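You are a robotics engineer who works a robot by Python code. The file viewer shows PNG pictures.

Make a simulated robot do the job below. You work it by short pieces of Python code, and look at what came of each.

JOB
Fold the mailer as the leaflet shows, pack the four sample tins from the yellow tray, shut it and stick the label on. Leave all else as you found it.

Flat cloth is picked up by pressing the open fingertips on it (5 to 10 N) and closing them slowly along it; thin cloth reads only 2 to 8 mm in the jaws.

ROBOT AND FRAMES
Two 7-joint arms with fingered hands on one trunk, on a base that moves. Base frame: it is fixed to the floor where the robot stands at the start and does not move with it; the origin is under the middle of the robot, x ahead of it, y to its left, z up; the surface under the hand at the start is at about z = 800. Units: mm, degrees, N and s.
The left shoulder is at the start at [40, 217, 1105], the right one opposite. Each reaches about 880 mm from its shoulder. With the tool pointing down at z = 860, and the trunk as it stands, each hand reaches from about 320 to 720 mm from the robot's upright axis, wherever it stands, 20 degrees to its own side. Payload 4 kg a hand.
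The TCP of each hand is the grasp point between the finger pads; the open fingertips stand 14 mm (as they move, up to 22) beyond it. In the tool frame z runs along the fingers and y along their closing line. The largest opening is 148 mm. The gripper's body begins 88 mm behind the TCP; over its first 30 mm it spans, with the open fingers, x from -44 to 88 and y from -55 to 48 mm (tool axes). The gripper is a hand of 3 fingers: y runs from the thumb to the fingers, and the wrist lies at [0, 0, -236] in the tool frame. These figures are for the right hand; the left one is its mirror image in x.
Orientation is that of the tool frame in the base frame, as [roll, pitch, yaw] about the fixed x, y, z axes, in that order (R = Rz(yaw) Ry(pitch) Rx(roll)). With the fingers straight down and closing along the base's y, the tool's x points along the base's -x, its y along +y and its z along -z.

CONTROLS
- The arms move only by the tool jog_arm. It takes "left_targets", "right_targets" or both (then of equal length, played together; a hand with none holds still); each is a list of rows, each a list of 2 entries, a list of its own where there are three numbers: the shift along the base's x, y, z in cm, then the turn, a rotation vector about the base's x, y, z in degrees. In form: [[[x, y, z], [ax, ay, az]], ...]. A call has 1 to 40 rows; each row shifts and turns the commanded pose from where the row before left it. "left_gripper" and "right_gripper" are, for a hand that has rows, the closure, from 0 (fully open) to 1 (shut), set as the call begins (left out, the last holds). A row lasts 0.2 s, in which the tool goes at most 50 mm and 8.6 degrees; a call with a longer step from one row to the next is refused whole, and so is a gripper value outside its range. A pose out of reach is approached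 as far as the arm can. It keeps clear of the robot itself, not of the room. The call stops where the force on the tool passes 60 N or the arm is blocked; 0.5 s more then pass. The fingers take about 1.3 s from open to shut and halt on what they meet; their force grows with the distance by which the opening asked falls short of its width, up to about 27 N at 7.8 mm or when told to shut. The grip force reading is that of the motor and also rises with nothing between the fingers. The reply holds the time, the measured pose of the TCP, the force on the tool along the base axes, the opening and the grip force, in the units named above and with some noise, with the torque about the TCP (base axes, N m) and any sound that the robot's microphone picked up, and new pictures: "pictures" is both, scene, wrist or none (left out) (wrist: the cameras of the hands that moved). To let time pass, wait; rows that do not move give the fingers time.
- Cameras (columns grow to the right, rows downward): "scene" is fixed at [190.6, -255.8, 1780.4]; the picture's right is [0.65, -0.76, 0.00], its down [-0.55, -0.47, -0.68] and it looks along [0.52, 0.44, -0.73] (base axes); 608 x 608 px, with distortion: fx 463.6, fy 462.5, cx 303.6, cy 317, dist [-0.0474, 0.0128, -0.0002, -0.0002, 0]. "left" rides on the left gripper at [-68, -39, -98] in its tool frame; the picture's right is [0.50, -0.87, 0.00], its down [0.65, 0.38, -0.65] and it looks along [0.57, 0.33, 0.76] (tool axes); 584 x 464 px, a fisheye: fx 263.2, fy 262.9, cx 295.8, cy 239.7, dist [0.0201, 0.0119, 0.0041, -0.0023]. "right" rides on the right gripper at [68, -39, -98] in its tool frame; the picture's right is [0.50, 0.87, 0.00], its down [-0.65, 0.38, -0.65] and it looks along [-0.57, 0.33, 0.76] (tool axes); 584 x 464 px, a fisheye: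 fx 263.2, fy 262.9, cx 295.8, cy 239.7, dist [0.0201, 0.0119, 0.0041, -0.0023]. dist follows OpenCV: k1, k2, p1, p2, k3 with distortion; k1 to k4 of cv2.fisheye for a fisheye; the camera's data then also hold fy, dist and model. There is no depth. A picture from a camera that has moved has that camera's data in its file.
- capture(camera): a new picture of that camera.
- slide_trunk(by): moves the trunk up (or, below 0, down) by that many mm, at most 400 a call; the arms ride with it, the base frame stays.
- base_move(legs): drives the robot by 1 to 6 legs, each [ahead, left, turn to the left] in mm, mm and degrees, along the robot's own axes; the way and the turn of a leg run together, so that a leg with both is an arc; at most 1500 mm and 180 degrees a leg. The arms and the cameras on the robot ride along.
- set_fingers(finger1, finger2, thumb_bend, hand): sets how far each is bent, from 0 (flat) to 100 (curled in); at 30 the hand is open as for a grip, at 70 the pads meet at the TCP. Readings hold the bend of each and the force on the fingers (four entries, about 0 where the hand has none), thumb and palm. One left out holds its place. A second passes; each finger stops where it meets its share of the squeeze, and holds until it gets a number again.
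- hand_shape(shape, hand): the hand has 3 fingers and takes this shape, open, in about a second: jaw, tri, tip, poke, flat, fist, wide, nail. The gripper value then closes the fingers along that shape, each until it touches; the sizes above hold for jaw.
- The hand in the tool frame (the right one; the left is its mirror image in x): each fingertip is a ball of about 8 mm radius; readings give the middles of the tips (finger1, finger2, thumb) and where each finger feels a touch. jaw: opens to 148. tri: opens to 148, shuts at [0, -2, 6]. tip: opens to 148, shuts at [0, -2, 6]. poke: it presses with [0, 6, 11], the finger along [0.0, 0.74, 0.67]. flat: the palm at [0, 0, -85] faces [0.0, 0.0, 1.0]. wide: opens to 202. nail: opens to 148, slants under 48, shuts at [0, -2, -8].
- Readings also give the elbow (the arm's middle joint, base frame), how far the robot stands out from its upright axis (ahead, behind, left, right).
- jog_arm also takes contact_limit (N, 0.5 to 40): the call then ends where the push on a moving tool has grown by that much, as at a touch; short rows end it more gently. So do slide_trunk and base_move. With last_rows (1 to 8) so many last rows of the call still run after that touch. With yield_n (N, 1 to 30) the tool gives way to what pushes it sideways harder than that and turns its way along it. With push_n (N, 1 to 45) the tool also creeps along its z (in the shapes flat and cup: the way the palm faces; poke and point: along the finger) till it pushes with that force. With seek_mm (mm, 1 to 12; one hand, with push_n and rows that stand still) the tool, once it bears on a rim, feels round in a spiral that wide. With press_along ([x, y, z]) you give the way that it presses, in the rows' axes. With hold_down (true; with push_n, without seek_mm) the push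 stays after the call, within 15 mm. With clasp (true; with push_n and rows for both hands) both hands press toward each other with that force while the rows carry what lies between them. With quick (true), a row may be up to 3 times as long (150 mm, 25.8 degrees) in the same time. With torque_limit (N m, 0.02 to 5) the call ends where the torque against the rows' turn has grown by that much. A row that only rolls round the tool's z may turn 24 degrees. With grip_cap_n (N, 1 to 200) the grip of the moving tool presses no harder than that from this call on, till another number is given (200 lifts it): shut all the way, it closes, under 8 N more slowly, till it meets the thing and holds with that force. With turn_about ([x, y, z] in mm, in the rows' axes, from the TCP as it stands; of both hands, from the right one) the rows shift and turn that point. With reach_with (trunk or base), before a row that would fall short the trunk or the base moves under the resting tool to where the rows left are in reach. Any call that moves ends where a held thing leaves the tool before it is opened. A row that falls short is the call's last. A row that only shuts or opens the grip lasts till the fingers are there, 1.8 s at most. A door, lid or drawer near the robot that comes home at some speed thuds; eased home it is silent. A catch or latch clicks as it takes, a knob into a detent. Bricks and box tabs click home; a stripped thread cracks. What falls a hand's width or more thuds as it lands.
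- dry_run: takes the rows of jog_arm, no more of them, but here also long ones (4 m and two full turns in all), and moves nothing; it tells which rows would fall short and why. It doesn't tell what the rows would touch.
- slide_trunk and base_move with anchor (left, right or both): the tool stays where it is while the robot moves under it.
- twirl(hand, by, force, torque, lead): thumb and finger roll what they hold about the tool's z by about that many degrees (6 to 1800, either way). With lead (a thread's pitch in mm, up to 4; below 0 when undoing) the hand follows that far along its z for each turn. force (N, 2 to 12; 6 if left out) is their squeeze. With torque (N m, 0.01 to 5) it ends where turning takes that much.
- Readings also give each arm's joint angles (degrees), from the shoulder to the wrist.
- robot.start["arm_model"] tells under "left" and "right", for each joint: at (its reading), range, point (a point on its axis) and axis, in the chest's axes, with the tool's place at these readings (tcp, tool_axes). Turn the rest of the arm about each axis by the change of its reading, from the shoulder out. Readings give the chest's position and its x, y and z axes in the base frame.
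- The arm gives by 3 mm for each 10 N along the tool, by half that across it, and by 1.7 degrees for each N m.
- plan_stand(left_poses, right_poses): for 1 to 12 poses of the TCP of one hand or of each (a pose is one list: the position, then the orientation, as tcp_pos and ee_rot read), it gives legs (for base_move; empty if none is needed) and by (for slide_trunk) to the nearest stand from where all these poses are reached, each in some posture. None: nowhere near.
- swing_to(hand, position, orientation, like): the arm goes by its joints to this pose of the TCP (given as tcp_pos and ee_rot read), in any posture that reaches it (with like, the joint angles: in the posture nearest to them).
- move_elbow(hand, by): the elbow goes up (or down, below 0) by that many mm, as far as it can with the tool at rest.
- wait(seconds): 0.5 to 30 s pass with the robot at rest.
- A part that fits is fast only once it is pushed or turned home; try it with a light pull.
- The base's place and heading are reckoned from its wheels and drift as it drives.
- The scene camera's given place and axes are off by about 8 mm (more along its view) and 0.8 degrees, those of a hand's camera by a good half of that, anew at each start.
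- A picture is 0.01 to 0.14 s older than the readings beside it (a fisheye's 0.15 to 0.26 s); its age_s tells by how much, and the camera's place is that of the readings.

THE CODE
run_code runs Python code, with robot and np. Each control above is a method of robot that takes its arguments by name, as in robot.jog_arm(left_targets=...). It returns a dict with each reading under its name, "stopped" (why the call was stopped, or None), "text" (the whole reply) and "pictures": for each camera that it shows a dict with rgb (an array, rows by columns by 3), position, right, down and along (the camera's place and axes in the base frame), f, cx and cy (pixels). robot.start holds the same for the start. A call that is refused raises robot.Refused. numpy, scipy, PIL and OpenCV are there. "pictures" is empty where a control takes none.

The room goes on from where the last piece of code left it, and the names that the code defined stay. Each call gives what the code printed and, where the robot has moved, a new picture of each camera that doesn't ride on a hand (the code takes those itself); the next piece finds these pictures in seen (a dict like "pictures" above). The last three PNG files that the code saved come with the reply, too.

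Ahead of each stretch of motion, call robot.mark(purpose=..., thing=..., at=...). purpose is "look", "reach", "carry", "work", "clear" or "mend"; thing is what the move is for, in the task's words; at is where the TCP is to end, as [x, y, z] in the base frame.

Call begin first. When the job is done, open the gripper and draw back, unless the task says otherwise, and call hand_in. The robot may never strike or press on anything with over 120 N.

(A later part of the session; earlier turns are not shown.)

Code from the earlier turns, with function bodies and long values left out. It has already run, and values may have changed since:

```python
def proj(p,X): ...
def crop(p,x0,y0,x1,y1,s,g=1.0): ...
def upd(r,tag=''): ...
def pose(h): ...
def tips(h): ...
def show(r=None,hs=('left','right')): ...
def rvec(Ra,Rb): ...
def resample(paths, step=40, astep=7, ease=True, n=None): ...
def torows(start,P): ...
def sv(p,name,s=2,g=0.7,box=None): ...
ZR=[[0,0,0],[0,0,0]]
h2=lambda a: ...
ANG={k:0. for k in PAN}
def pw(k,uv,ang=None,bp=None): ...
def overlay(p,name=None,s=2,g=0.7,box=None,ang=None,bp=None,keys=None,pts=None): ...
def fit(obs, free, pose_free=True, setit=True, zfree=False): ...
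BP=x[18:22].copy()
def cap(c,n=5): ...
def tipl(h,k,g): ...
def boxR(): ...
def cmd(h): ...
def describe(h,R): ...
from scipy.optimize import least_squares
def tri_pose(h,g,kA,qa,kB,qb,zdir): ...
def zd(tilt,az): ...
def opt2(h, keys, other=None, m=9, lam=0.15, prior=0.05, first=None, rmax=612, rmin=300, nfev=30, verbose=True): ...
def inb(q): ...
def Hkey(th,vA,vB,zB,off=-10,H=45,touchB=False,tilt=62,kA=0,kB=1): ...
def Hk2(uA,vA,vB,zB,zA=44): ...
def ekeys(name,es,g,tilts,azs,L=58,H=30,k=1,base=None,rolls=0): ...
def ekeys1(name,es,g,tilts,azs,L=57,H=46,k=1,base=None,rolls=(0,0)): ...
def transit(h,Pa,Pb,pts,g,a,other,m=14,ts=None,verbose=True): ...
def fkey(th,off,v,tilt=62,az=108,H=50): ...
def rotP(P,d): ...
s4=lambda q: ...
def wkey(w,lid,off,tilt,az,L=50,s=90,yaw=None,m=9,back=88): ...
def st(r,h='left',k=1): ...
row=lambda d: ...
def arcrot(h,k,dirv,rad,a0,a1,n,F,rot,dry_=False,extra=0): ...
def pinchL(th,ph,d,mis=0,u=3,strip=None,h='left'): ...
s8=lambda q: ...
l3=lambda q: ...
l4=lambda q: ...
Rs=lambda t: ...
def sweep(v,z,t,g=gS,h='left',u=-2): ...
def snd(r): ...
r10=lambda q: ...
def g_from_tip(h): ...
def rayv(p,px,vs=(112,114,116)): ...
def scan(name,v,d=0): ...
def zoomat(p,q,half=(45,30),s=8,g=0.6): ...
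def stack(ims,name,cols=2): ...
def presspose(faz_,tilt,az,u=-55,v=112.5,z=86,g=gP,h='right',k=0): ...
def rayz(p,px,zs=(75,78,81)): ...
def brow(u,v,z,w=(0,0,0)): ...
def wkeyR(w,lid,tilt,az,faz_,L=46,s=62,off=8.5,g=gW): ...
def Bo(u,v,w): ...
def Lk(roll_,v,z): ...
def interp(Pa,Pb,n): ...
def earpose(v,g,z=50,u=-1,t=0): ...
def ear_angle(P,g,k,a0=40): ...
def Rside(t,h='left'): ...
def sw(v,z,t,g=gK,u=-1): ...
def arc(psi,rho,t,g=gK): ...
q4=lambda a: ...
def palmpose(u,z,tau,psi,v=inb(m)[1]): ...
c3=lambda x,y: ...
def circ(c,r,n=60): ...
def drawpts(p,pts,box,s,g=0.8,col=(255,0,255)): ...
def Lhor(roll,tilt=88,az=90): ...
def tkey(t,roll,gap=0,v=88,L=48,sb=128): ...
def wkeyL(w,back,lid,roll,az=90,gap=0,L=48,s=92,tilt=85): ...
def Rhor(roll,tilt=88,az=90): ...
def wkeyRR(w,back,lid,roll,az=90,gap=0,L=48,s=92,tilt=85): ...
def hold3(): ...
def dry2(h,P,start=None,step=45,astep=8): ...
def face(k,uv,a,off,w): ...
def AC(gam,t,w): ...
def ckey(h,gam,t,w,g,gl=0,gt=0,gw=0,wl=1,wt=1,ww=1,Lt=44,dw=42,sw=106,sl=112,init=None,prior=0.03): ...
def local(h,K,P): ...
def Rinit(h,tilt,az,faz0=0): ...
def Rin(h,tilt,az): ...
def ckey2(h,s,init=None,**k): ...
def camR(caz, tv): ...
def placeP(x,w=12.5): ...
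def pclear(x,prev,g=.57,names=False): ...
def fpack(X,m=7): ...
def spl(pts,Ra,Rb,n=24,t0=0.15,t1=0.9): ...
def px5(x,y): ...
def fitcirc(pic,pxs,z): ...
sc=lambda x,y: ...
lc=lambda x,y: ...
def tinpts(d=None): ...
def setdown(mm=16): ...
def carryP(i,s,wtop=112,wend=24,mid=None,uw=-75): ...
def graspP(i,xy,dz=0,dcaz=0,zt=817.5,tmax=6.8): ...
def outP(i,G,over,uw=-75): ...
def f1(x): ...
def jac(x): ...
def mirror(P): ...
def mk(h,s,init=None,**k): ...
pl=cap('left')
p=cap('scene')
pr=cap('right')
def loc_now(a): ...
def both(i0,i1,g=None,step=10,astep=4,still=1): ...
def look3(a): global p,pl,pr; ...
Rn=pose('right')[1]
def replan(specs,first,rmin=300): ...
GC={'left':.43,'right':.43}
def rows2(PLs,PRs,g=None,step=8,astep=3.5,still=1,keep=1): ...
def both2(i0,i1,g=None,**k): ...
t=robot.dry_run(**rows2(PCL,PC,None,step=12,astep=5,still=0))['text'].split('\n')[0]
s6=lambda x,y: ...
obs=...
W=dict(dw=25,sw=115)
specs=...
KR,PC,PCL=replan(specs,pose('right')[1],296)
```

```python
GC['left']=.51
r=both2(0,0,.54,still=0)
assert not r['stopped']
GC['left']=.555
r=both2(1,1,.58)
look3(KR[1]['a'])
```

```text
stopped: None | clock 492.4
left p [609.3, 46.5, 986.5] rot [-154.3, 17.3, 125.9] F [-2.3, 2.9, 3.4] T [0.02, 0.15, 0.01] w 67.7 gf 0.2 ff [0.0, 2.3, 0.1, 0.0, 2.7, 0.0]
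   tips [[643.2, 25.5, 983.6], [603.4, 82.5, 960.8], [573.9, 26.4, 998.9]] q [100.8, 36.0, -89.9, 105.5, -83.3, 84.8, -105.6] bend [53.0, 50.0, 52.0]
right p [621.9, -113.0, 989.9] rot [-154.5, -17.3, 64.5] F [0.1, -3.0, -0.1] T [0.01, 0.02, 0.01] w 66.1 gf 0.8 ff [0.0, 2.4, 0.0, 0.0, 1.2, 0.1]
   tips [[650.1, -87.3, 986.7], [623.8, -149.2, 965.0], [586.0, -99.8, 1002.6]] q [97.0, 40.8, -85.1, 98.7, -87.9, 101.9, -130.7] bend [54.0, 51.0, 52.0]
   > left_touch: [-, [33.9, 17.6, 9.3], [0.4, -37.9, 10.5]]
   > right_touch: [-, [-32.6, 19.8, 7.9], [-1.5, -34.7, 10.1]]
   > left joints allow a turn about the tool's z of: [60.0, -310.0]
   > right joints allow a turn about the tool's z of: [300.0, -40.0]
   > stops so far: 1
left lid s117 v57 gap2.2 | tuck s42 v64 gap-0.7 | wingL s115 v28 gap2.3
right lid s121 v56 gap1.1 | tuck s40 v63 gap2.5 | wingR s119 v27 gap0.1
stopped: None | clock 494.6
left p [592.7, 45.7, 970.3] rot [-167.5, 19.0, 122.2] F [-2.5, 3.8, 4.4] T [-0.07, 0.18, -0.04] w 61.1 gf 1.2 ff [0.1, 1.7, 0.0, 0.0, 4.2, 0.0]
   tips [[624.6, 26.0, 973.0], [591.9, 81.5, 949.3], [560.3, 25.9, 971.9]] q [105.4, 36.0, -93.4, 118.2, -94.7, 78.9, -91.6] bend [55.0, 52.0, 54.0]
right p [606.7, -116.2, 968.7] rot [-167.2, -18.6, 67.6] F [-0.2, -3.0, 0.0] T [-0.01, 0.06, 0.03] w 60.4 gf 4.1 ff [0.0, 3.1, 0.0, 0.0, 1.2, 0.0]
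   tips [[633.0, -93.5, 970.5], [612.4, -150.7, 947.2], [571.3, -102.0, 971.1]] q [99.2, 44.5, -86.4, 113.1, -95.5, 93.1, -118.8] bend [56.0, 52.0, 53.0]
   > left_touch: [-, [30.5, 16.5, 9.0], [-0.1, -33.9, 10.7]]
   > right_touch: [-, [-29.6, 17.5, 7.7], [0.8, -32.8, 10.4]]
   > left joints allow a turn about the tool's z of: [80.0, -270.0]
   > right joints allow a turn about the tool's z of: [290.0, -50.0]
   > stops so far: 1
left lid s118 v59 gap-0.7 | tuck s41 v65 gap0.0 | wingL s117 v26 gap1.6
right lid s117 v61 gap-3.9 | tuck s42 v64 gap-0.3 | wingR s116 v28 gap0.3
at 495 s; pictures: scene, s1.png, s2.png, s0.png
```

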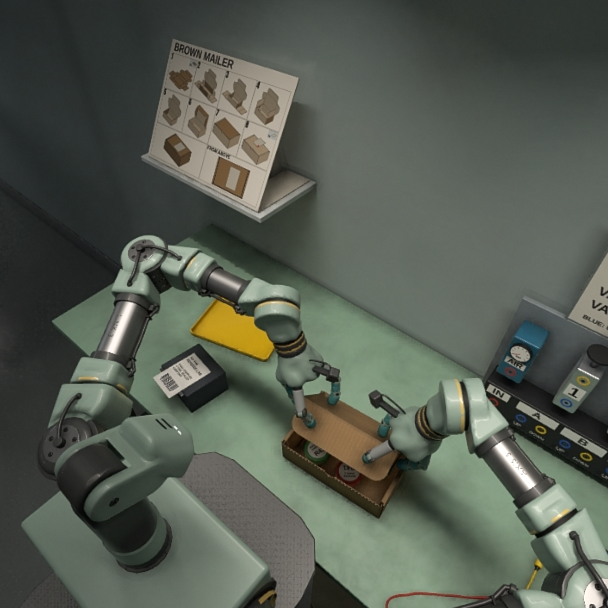

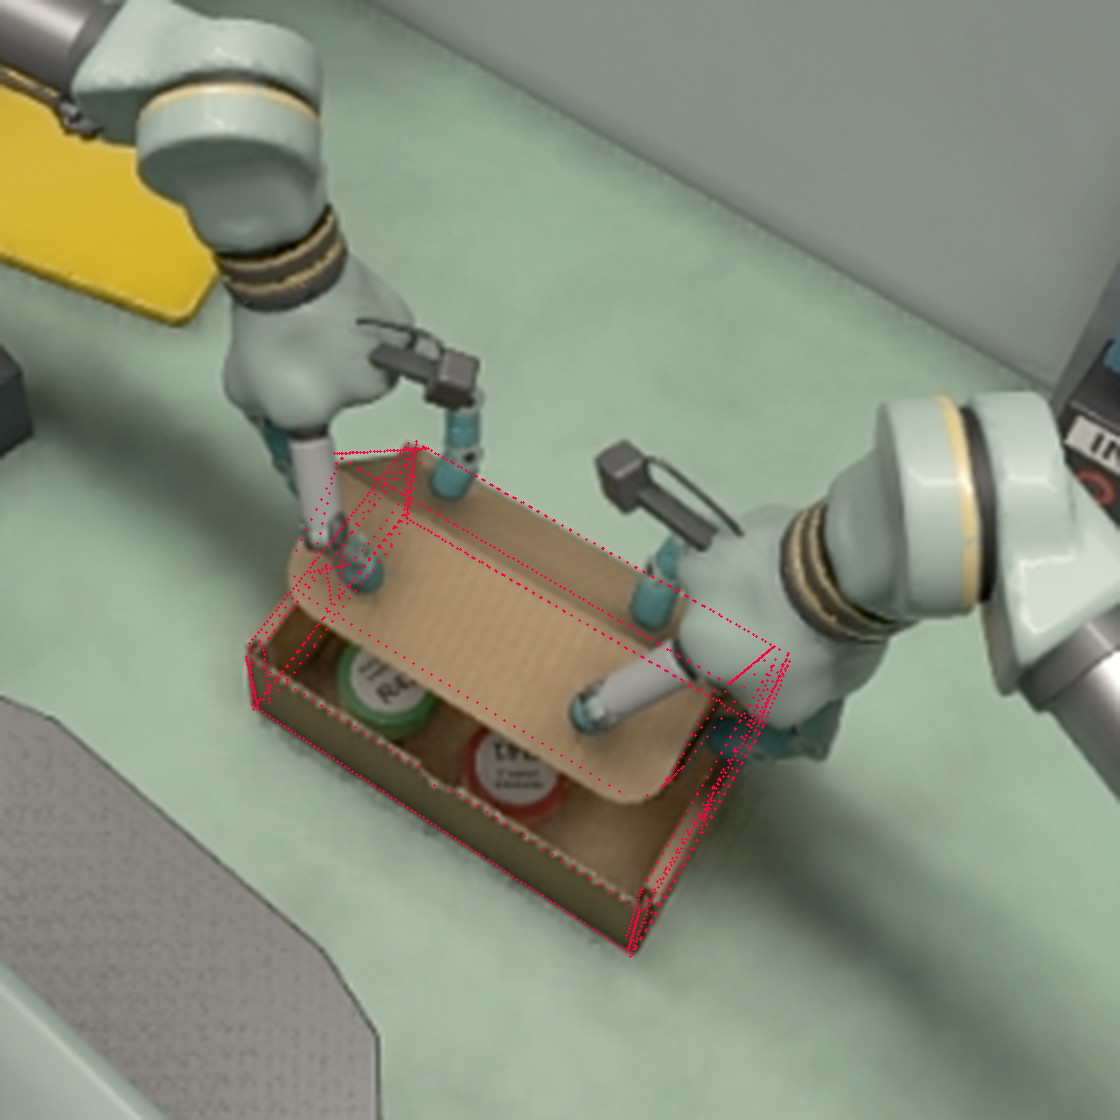

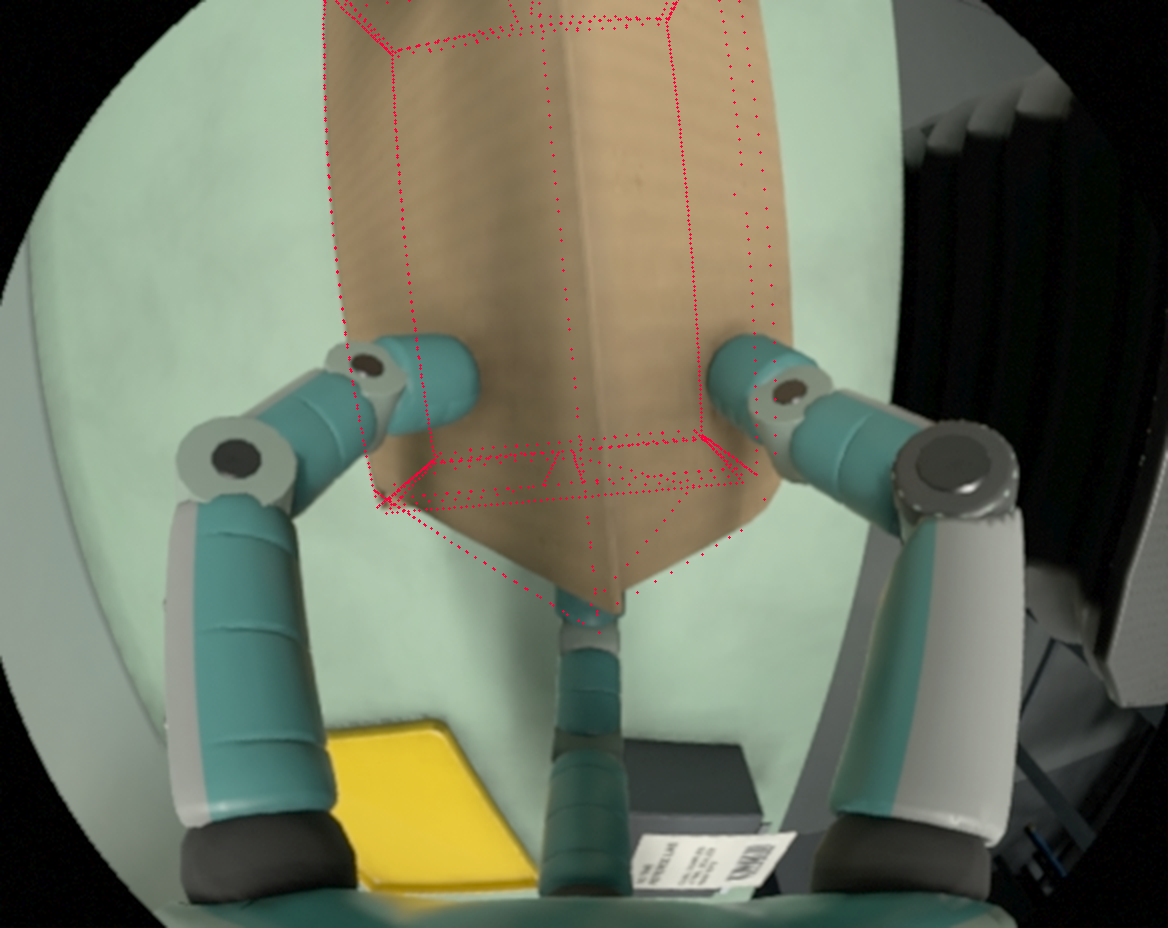

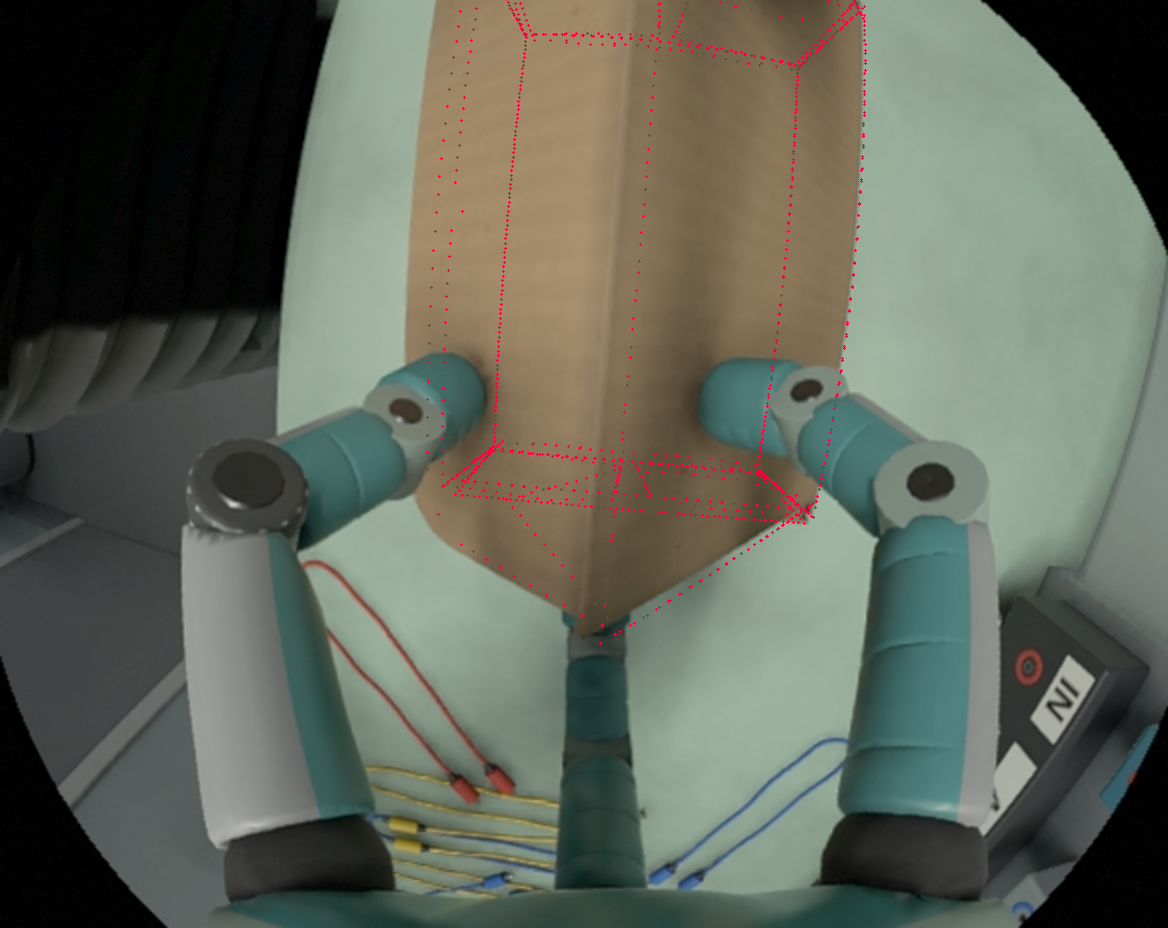

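```python
sv(p,'s1.png',6,0.7,(270,365,450,545))
ANG.update(KR[1]['a'])
obs=[(pl,'lid',(300,109.5,-1.5),h2((620,614))),(pl,'tuck',(352,105),h2((752,520))),(pl,'lid',(151,109.5),h2((385,497))),
     (pr,'lid',(300,-109.5,-1.5),h2((582,636))),(pr,'tuck',(352,-105),h2((447,543))),(pr,'lid',(151,-109.5),h2((808,512)))]
fit(obs,['lid','tuck','back'],pose_free=False)
print('gamma',180-ANG['back']-ANG['lid']); loc_now(ANG)
overlay(pl,'s2.png',2,0.7,keys=['lid','tuck']); overlay(p,'s0.png',6,0.7,(270,365,450,545),keys=['lid','tuck','wingR','front','base'])
```

```text
BP [617.5  -33.99   5.06 802.  ] {'lid': np.float64(44.3), 'tuck': np.float64(90.8), 'back': np.float64(87.4)} res [5.7 1.2 3.7 1.1 3.2 5.9]
gamma 48.26222044049564
left lid s116 v59 gap4.5 | tuck s34 v65 gap-0.6 | wingL s116 v21 gap1.0
right lid s115 v61 gap1.2 | tuck s35 v64 gap-1.0 | wingR s115 v23 gap-0.3
at 495 s; pictures: s1.png, s2.png, s0.png
```

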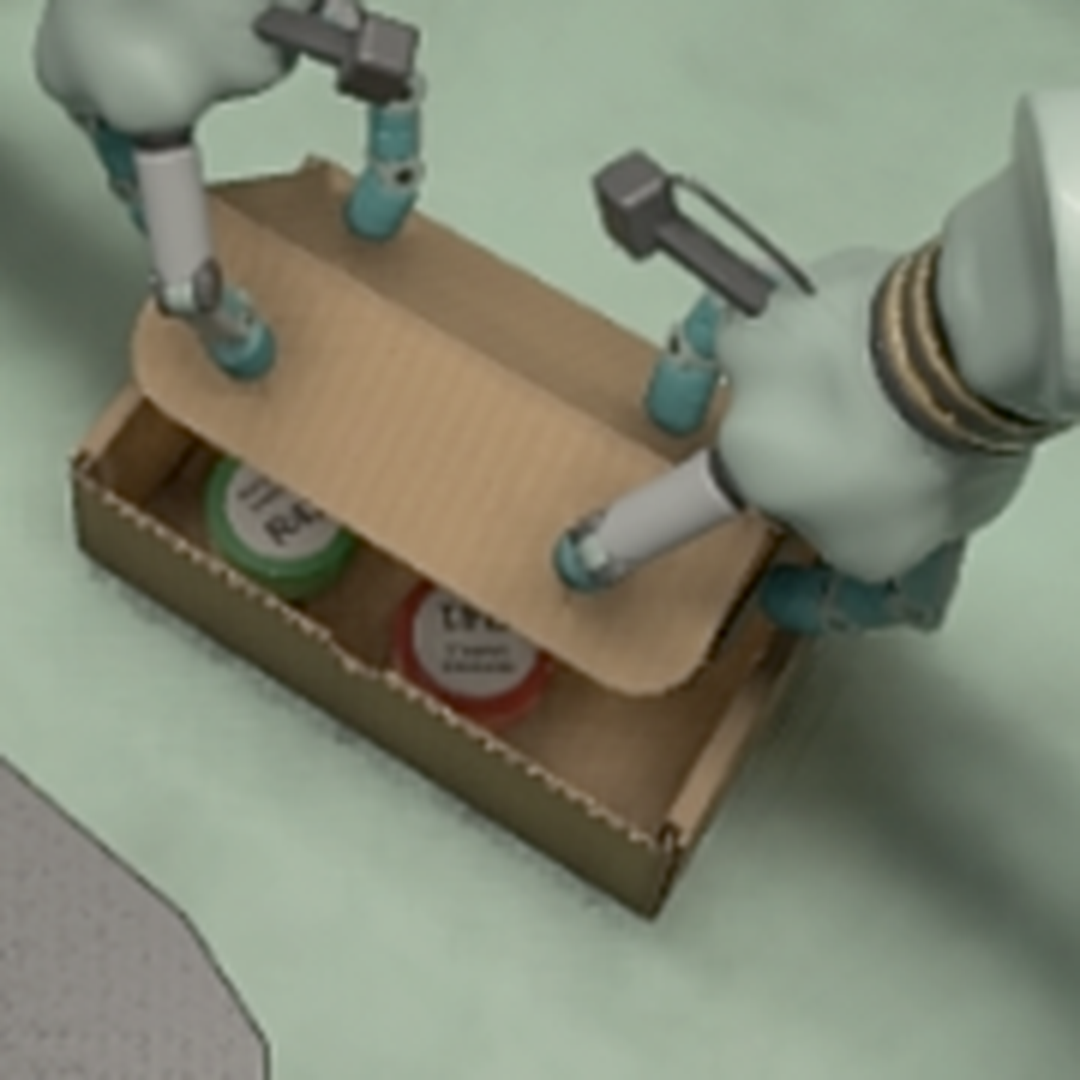

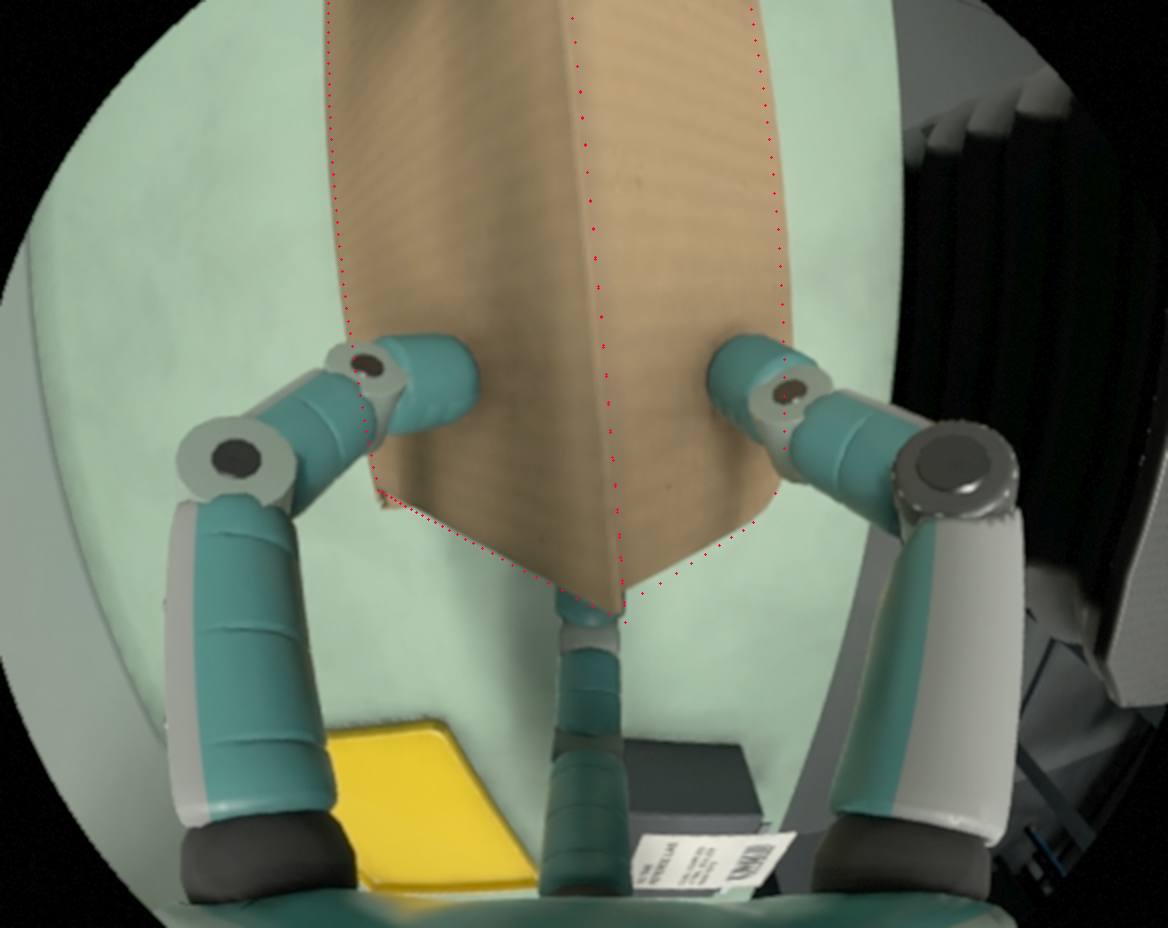

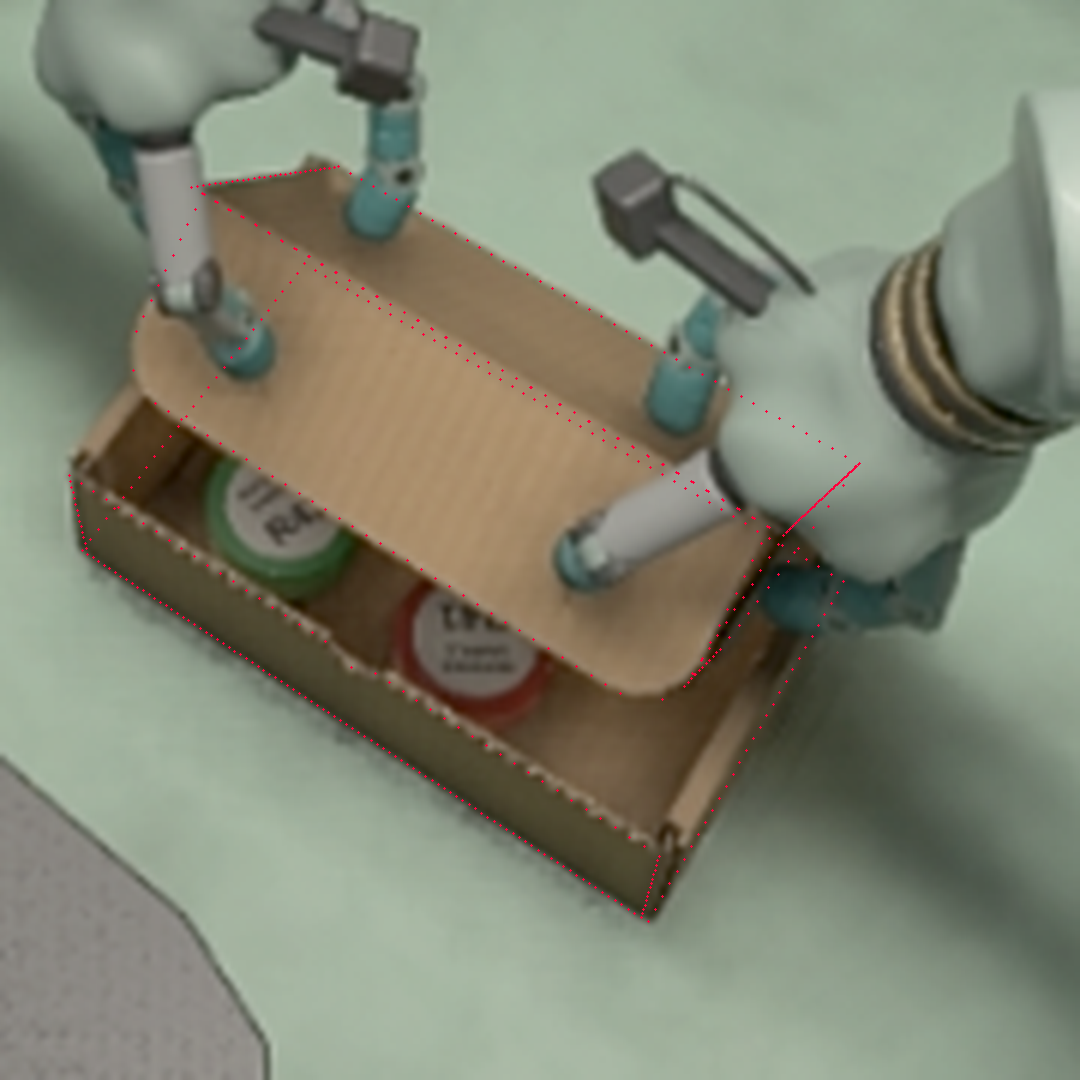

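```python
ANG['back']=86.5
W=dict(dw=22,sw=115)
specs=[((40,98,98,.595,0,-.5,-1),None,dict(Lt=35,sl=112,**W)),
       ((32,105,98,.595,0,-.5,-1),None,dict(Lt=35,sl=112,**W)),
       ((21,104,96,.595,0,-.5,-1),None,dict(Lt=35,sl=112,**W))]
KR,PC,PCL=replan(specs,pose('right')[1],296)
print([inb(np.array(t)).round(1).tolist() for t in tips('right')],[inb(np.array(t)).round(1).tolist() for t in tips('left')])
t=robot.dry_run(**rows2(PCL,PC,None,step=12,astep=5,still=0))['text'].split('\n')[0]; print(t)
```

```text
gam 40 t 98 w 98 g 0.59 tilt 18 az 264 lid s106 v59 gap0.1 | tuck s35 v62 gap-0.5 | wingR s116 v24 gap-1.0 [[5, -59, 151], [-24, -115, 131], [-60, -62, 146]] reach 377 364 []
gam 32 t 105 w 98 g 0.59 tilt 22 az 240 lid s102 v60 gap0.2 | tuck s36 v61 gap-0.3 | wingR s113 v24 gap-0.8 [[-1, -60, 138], [-29, -115, 114], [-65, -61, 123]] reach 332 322 ['HAND cam/cam 30']
gam 21 t 104 w 96 g 0.59 tilt 27 az 228 lid s101 v60 gap-0.1 | tuck s33 v63 gap-0.5 | wingR s111 v23 gap-1.0 [[-11, -60, 120], [-32, -116, 93], [-72, -63, 97]] reach 296 289 []
[[10.2, -60.6, 168.5], [-15.3, -115.8, 145.2], [-52.0, -63.7, 169.1]] [[12.3, 59.1, 171.0], [-15.3, 117.3, 147.3], [-51.7, 64.7, 169.9]]
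every row is in reach
at 495 s; pictures: scene
```

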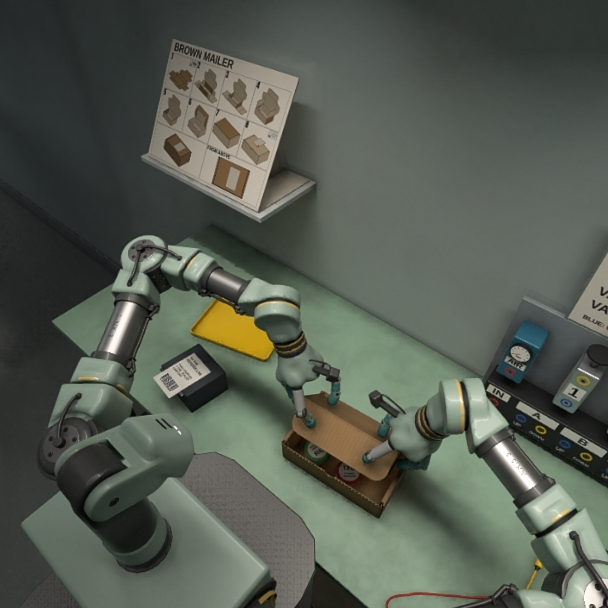

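```python
r=both2(0,1,None,step=7,astep=3)
pl=cap('left'); p=cap('scene'); pr=cap('right'); a=KR[1]['a']; ks=['lid','tuck','front','base']
overlay(pl,'s2.png',2,0.7,keys=ks,ang=a); overlay(pr,'s0.png',2,0.7,keys=ks,ang=a); overlay(p,'s1.png',6,0.7,(270,365,450,545),keys=ks,ang=a)
```

```text
stopped: None | clock 497.1
left p [577.4, 43.1, 933.6] rot [176.5, 21.3, 121.6] F [-2.1, 1.8, 2.7] T [0.04, 0.07, -0.1] w 61.1 gf 0.7 ff [0.1, 1.3, 0.1, 0.1, 3.4, 0.1]
   tips [[609.5, 26.6, 941.5], [578.5, 79.9, 917.0], [547.0, 20.5, 925.5]] q [107.5, 31.7, -99.8, 133.6, -120.0, 78.8, -65.1] bend [55.0, 52.0, 54.0]
right p [590.0, -117.8, 933.3] rot [176.6, -21.3, 68.3] F [0.5, -3.5, 0.7] T [-0.01, 0.03, 0.07] w 61.8 gf 0.4 ff [0.0, 2.2, 0.0, 0.1, 1.1, 0.0]
   tips [[619.5, -96.2, 941.6], [597.5, -155.6, 916.3], [556.6, -100.9, 925.7]] q [97.6, 47.3, -88.7, 132.0, -116.3, 85.8, -96.5] bend [55.0, 52.0, 54.0]
   > left_touch: [-, [28.5, 16.6, 7.8], [-1.0, -33.7, 10.1]]
   > right_touch: [-, [-28.9, 18.3, 8.1], [1.3, -32.8, 9.8]]
   > left joints allow a turn about the tool's z of: [140.0, -280.0]
   > right joints allow a turn about the tool's z of: [310.0, -80.0]
   > stops so far: 1
left lid s104 v61 gap1.0 | tuck s35 v61 gap-0.1 | wingL s113 v23 gap1.2
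right lid s105 v62 gap0.7 | tuck s35 v61 gap1.0 | wingR s115 v24 gap3.9
at 497 s; pictures: scene, s2.png, s0.png, s1.png
```

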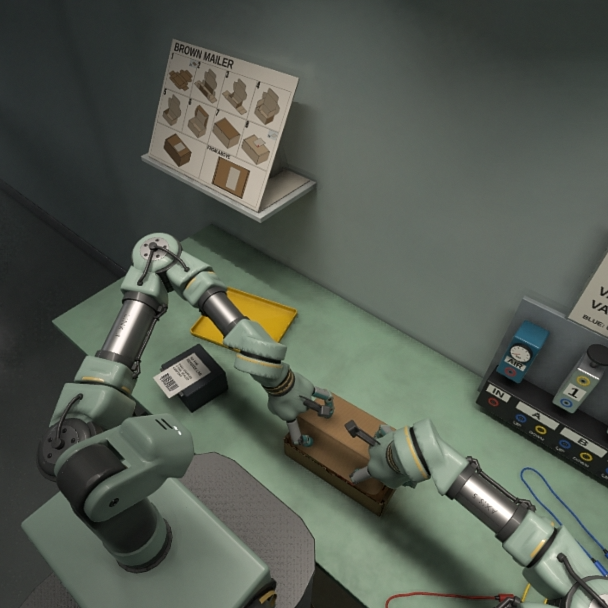

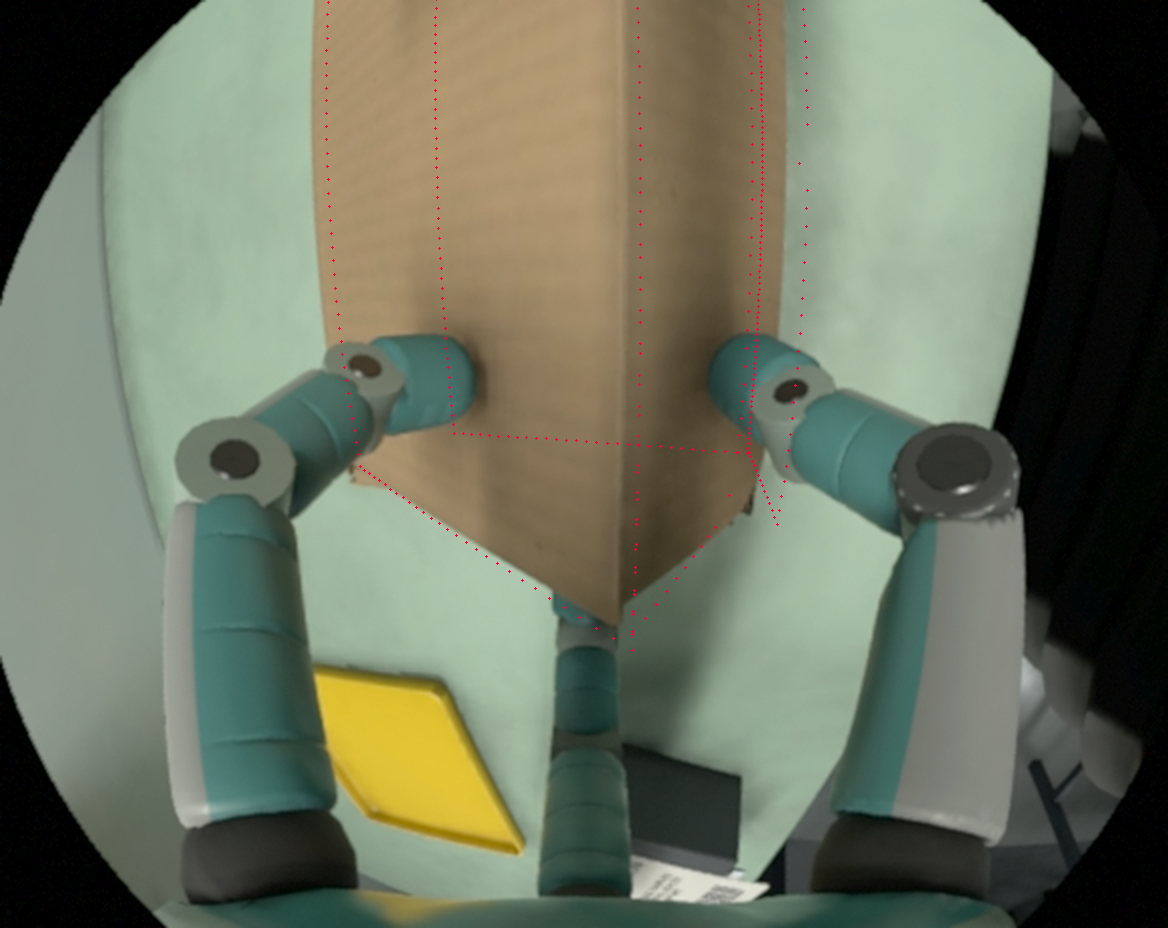

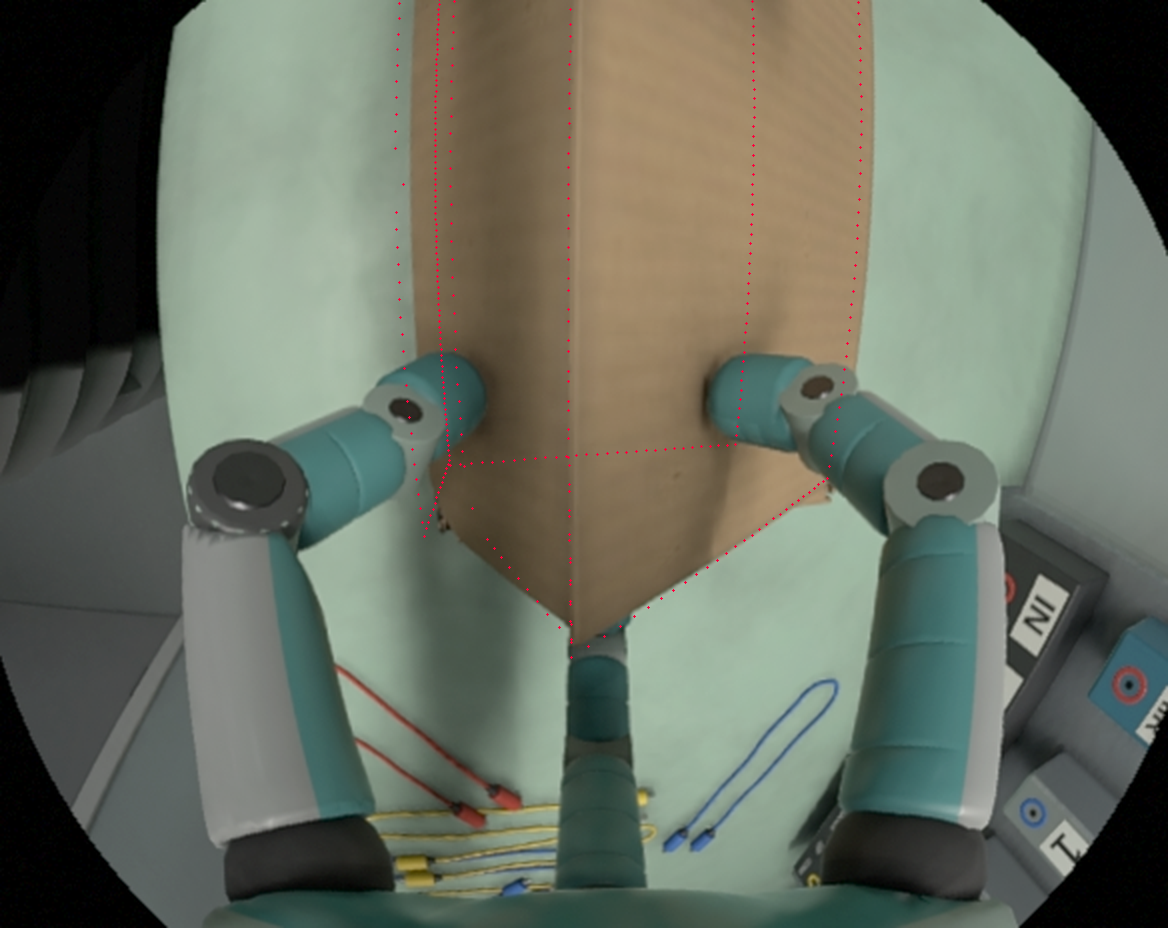

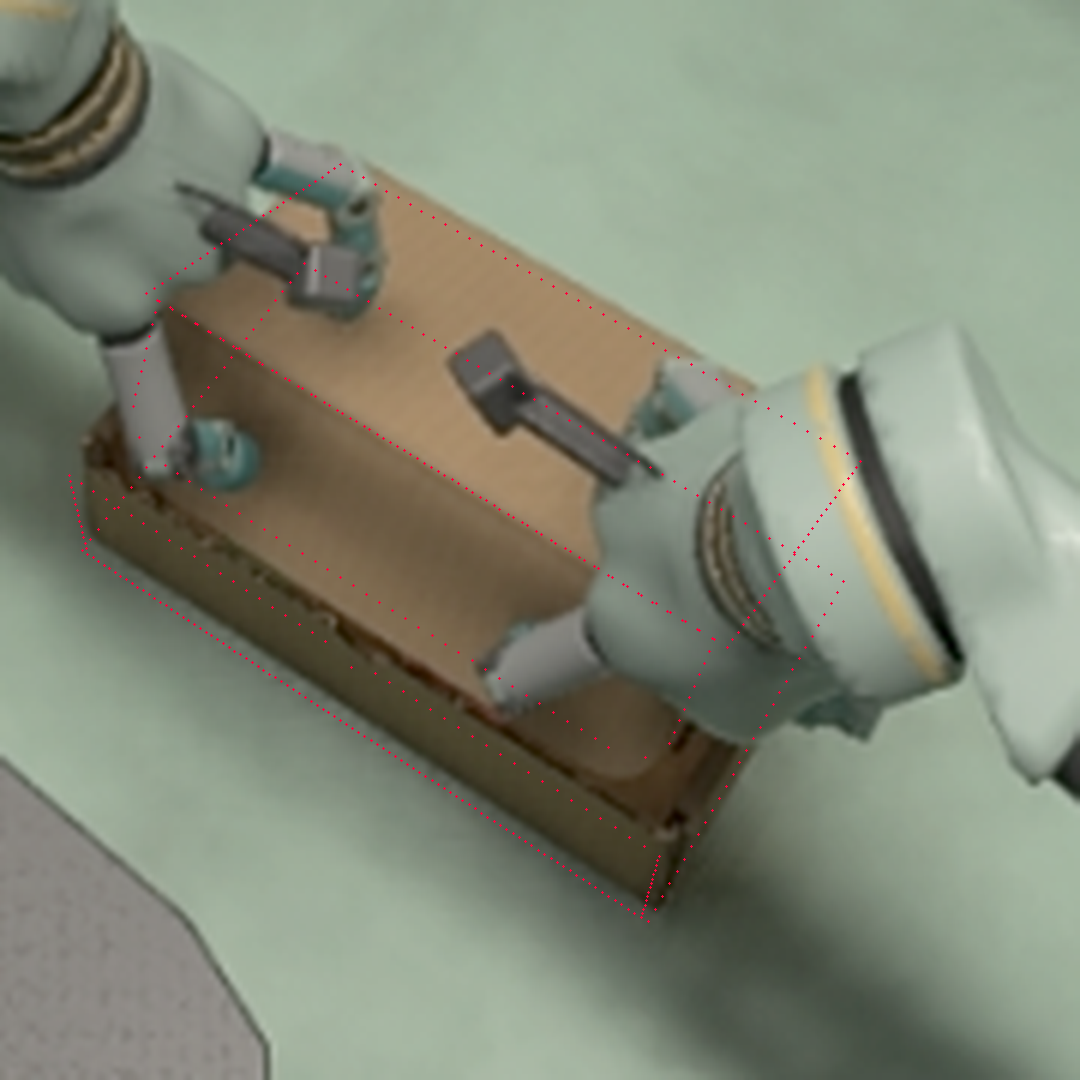

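```python
sv(p,'s1.png',9,0.55,(275,405,400,525))
a_=crop(pl,300,130,440,330,5,0.6); b_=crop(pr,170,140,310,340,5,0.6); stack([a_,b_],'s2.png')
print(inb(np.array(pl['position'])).round(),inb(np.array(pr['position'])).round())
```

```text
[-59.  34. 237.] [-63. -30. 241.]
at 497 s; pictures: s1.png, s2.png
```

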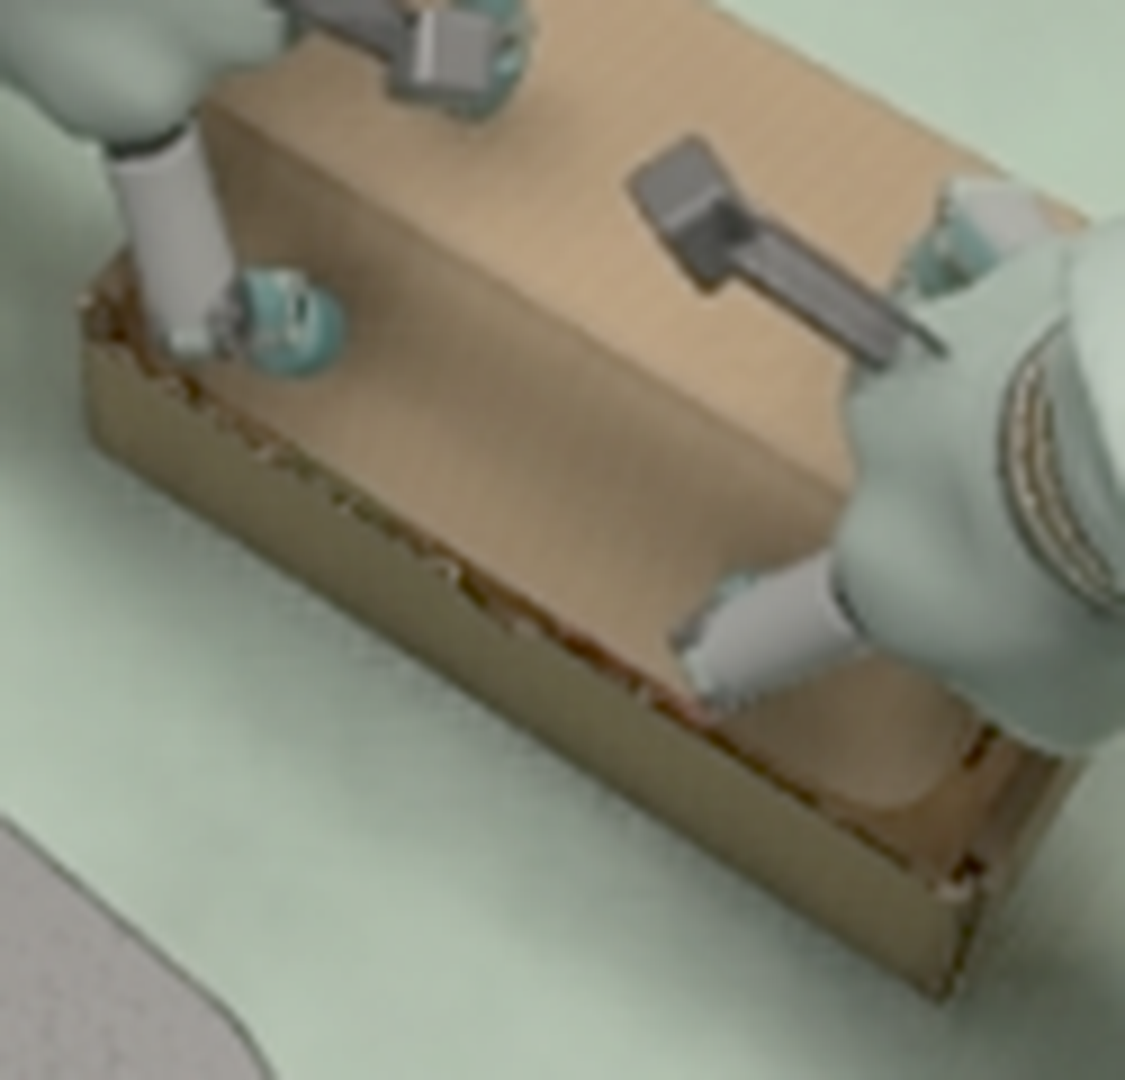

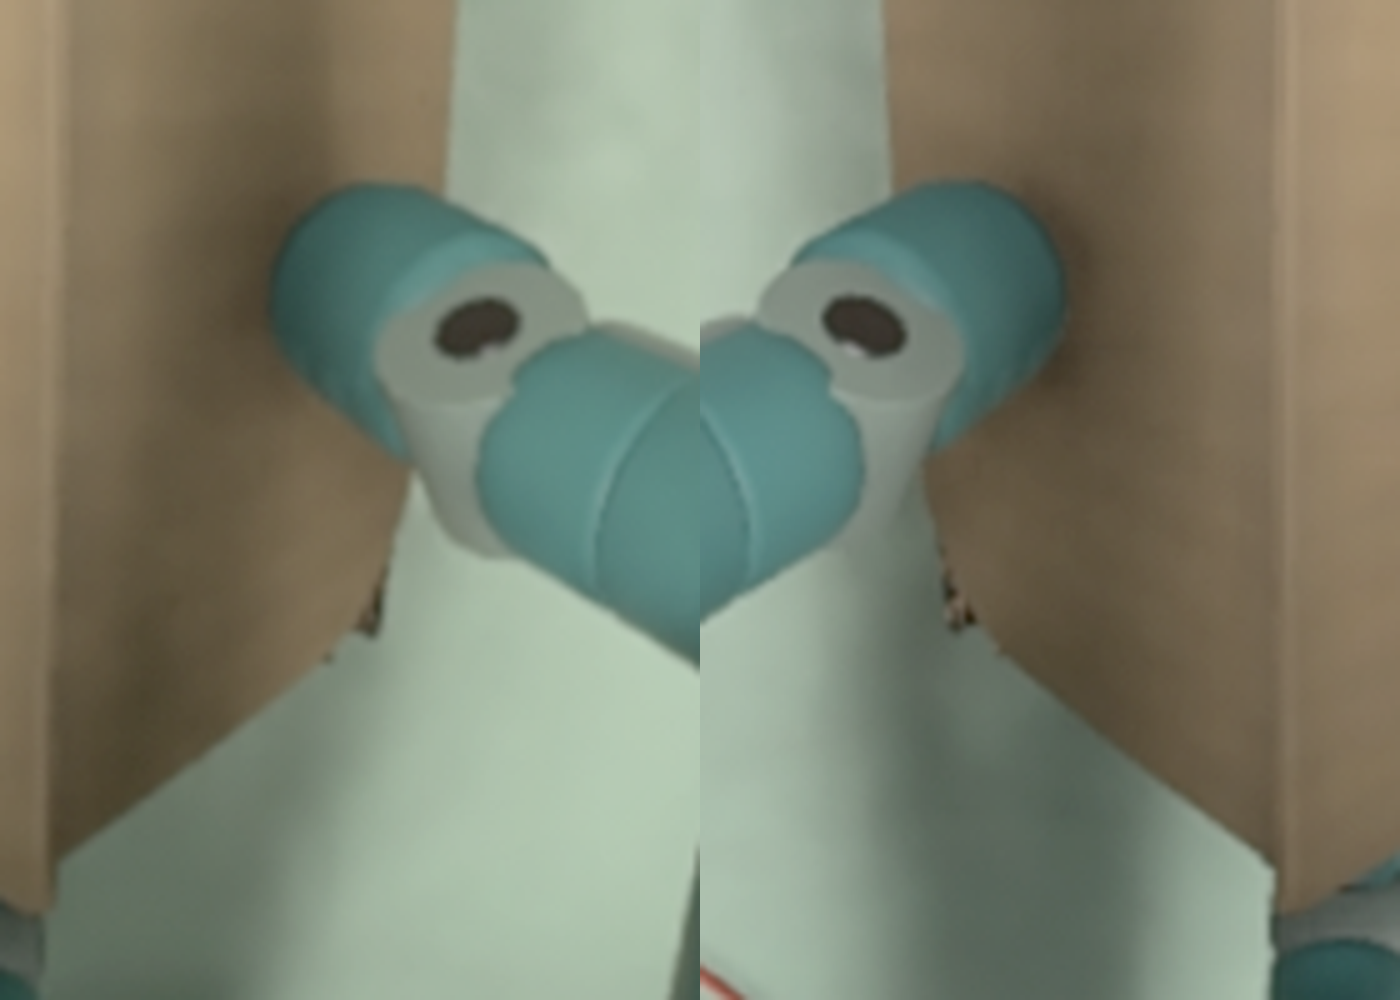

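```python
def fitL(obs,lines,free,setit=True,pose_free=True):
    def unpack(x):
        a=dict(ANG); bp=BP.copy(); i=0
        if pose_free: bp[:3]=x[:3]; i=3
        for k in free: a[k]=x[i]; i+=1
        return a,bp
    def f(x):
        a,bp=unpack(x); r=[proj(p,pw(k,uv,a,bp))-px for p,k,uv,px in obs]
        for p,k,u0,u1,px in lines:
            Q=pw(k,np.linspace(u0,u1,40),a,bp); q=np.array([proj(p,v) for v in Q]); i=min(38,np.linalg.norm(q-px,axis=1).argmin()); d=q[i+1]-q[i]
            r.append([(d[0]*(px[1]-q[i][1])-d[1]*(px[0]-q[i][0]))/np.linalg.norm(d)])
        return np.concatenate(r+[0.02*(x-x0)])
    x0=np.array((list(BP[:3]) if pose_free else [])+[ANG[k] for k in free],float)
    so=least_squares(f,x0,loss='soft_l1',diff_step=1e-4); a,bp=unpack(so.x)
    print('BP',bp.round(1),{k:round(float(a[k]),1) for k in free},'gamma %.1f'%(180-a['back']-a['lid']),'res',so.fun[:-len(x0)].round(1))
    if setit: ANG.update(a); BP[:]=bp
s9=lambda x,y:np.array([275+(x+.5)/9-.5,405+(y+.5)/9-.5]); l5=lambda x,y:np.array([300+(x+.5)/5-.5,130+(y+.5)/5-.5]); r5=lambda x,y:np.array([170+(x-700+.5)/5-.5,140+(y+.5)/5-.5])
ANG.update(KR[1]['a'])
obs=[(p,'base',(-76.5,121),s9(92,440)),(p,'base',(-76.5,-121),s9(942,1002)),(p,'front',(-151,-117.5),s9(968,895)),(p,'front',(-151,117.5),s9(86,328)),
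     (pl,'lid',(300,109.5,-1.5),l5(48,915)),(pr,'lid',(300,-109.5,-1.5),r5(1282,915)),(pl,'front',(-151,117.5,-1.5),l5(376,636)),(pr,'front',(-151,-117.5,-1.5),r5(948,632))]
TT=((369.5,-88,-1.5),(369.5,88,-1.5)); CR=((300,-105,-1.5),(300,105,-1.5)); HG=((151,-109,-1.5),(151,109,-1.5))
lines=[(p,'tuck')+TT+(s9(460,560),),(p,'tuck')+TT+(s9(800,780),),(p,'tuck')+TT+(s9(300,443),),(p,'lid')+CR+(s9(300,158),),(p,'lid')+CR+(s9(830,490),),(p,'lid')+HG+(s9(720,10),),(p,'lid')+HG+(s9(1080,215),),
       (pl,'tuck')+TT+(l5(455,50),),(pr,'tuck')+TT+(r5(884,50),),(pl,'lid')+HG+(h2((313,150)),),(pr,'lid')+HG+(h2((873,150)),),(pl,'lid')+CR+(l5(60,100),),(pr,'lid')+CR+(r5(1283,100),)]
fitL(obs,lines,['lid','tuck','back','front'])
loc_now(ANG)
print('tuck tip',inb(pw('tuck',(369.5,0))).round(1),'front top',inb(pw('front',(-151,30))).round(1))
print([inb(np.array(t)).round(1).tolist() for t in tips('right')],[inb(np.array(t)).round(1).tolist() for t in tips('left')])
```

```text
BP [625.6 -35.4   4.2 802. ] {'lid': 62.8, 'tuck': 92.6, 'back': 88.2, 'front': 84.7} gamma 29.0 res [ 0.7 -0.1  0.4  0.7 -0.5  0.4  0.2 -0.8 -0.7  0.5 -0.9  0.3  0.6  2.6  0.6  2.  -0.4 -0.   0.7 -0.7 -0.6 -0.9 -0.4  1.  -1.3 -0.6 -1.5  1.2 -0.2]
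left lid s109 v63 gap3.1 | tuck s31 v62 gap-0.7 | wingL s121 v20 gap2.4
right lid s108 v60 gap3.7 | tuck s31 v60 gap-1.2 | wingR s119 v20 gap1.7
tuck tip [-83.4   0.   85.5] front top [-82.4  30.   75.2]
[[-10.6, -60.1, 139.6], [-36.9, -117.8, 114.3], [-73.7, -60.2, 123.7]] [[-11.5, 63.0, 139.5], [-38.5, 118.5, 115.0], [-74.3, 61.6, 123.5]]
at 497 s; pictures: none, as the robot has not moved
```

```python
W=dict(dw=20,sw=120)
specs=[((29.5,103.5,101,.635,-1,-1.2,-1.5),None,dict(Lt=31,sl=108,**W)),
       ((24,103,100,.635,-1,-1.2,-1.5),None,dict(Lt=31,sl=108,**W)),
       ((19,100,97,.635,-1,-1.2,-1.5),None,dict(Lt=31,sl=108,**W))]
KR,PC,PCL=replan(specs,pose('right')[1],296)
for h,P in(('left',PCL[0]),('right',PC[0])):
    c=cmd(h); m=pose(h); print(h,'cmd-meas',(boxR().T@(c[0]-m[0])).round(1),'move',(boxR().T@(P[0]-c[0])).round(1),'turn',rvec(c[1],P[1]).round(1), 'tips tool',[(m[1].T@(np.array(t)-m[0])).round(1).tolist() for t in tips(h)])
```

```text
gam 30 t 104 w 101 g 0.64 tilt 21 az 238 lid s105 v64 gap-0.8 | tuck s31 v62 gap-1.1 | wingR s118 v23 gap-1.3 [[-9, -64, 135], [-36, -113, 113], [-68, -62, 122]] reach 332 327 ['HAND cam/cam 30']
gam 24 t 103 w 100 g 0.64 tilt 25 az 227 lid s105 v65 gap-0.8 | tuck s31 v62 gap-1.1 | wingR s119 v23 gap-1.3 [[-15, -65, 126], [-41, -113, 102], [-72, -62, 107]] reach 302 299 ['HAND cam/cam 30']
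gam 19 t 100 w 97 g 0.64 tilt 25 az 225 lid s105 v64 gap-1.1 | tuck s29 v65 gap-1.3 | wingR s119 v21 gap-1.4 [[-19, -64, 118], [-41, -115, 94], [-76, -65, 97]] reach 296 294 ['HAND cam/cam 30']
left cmd-meas [ 0.7 -0.4 -1.3] move [ 2.3  0.1 -1.6] turn [-0.3  0.8  1.1] tips tool [[-31.6, 18.4, 5.0], [34.7, 19.9, 5.5], [-0.1, -38.2, 6.4]]
right cmd-meas [ 1.9  2.1 -1.5] move [ 0.4 -4.1 -1.2] turn [ 0.1  0.8 -2.6] tips tool [[31.9, 19.2, 4.7], [-36.3, 20.7, 5.3], [0.4, -37.7, 6.1]]
at 497 s; pictures: scene
```

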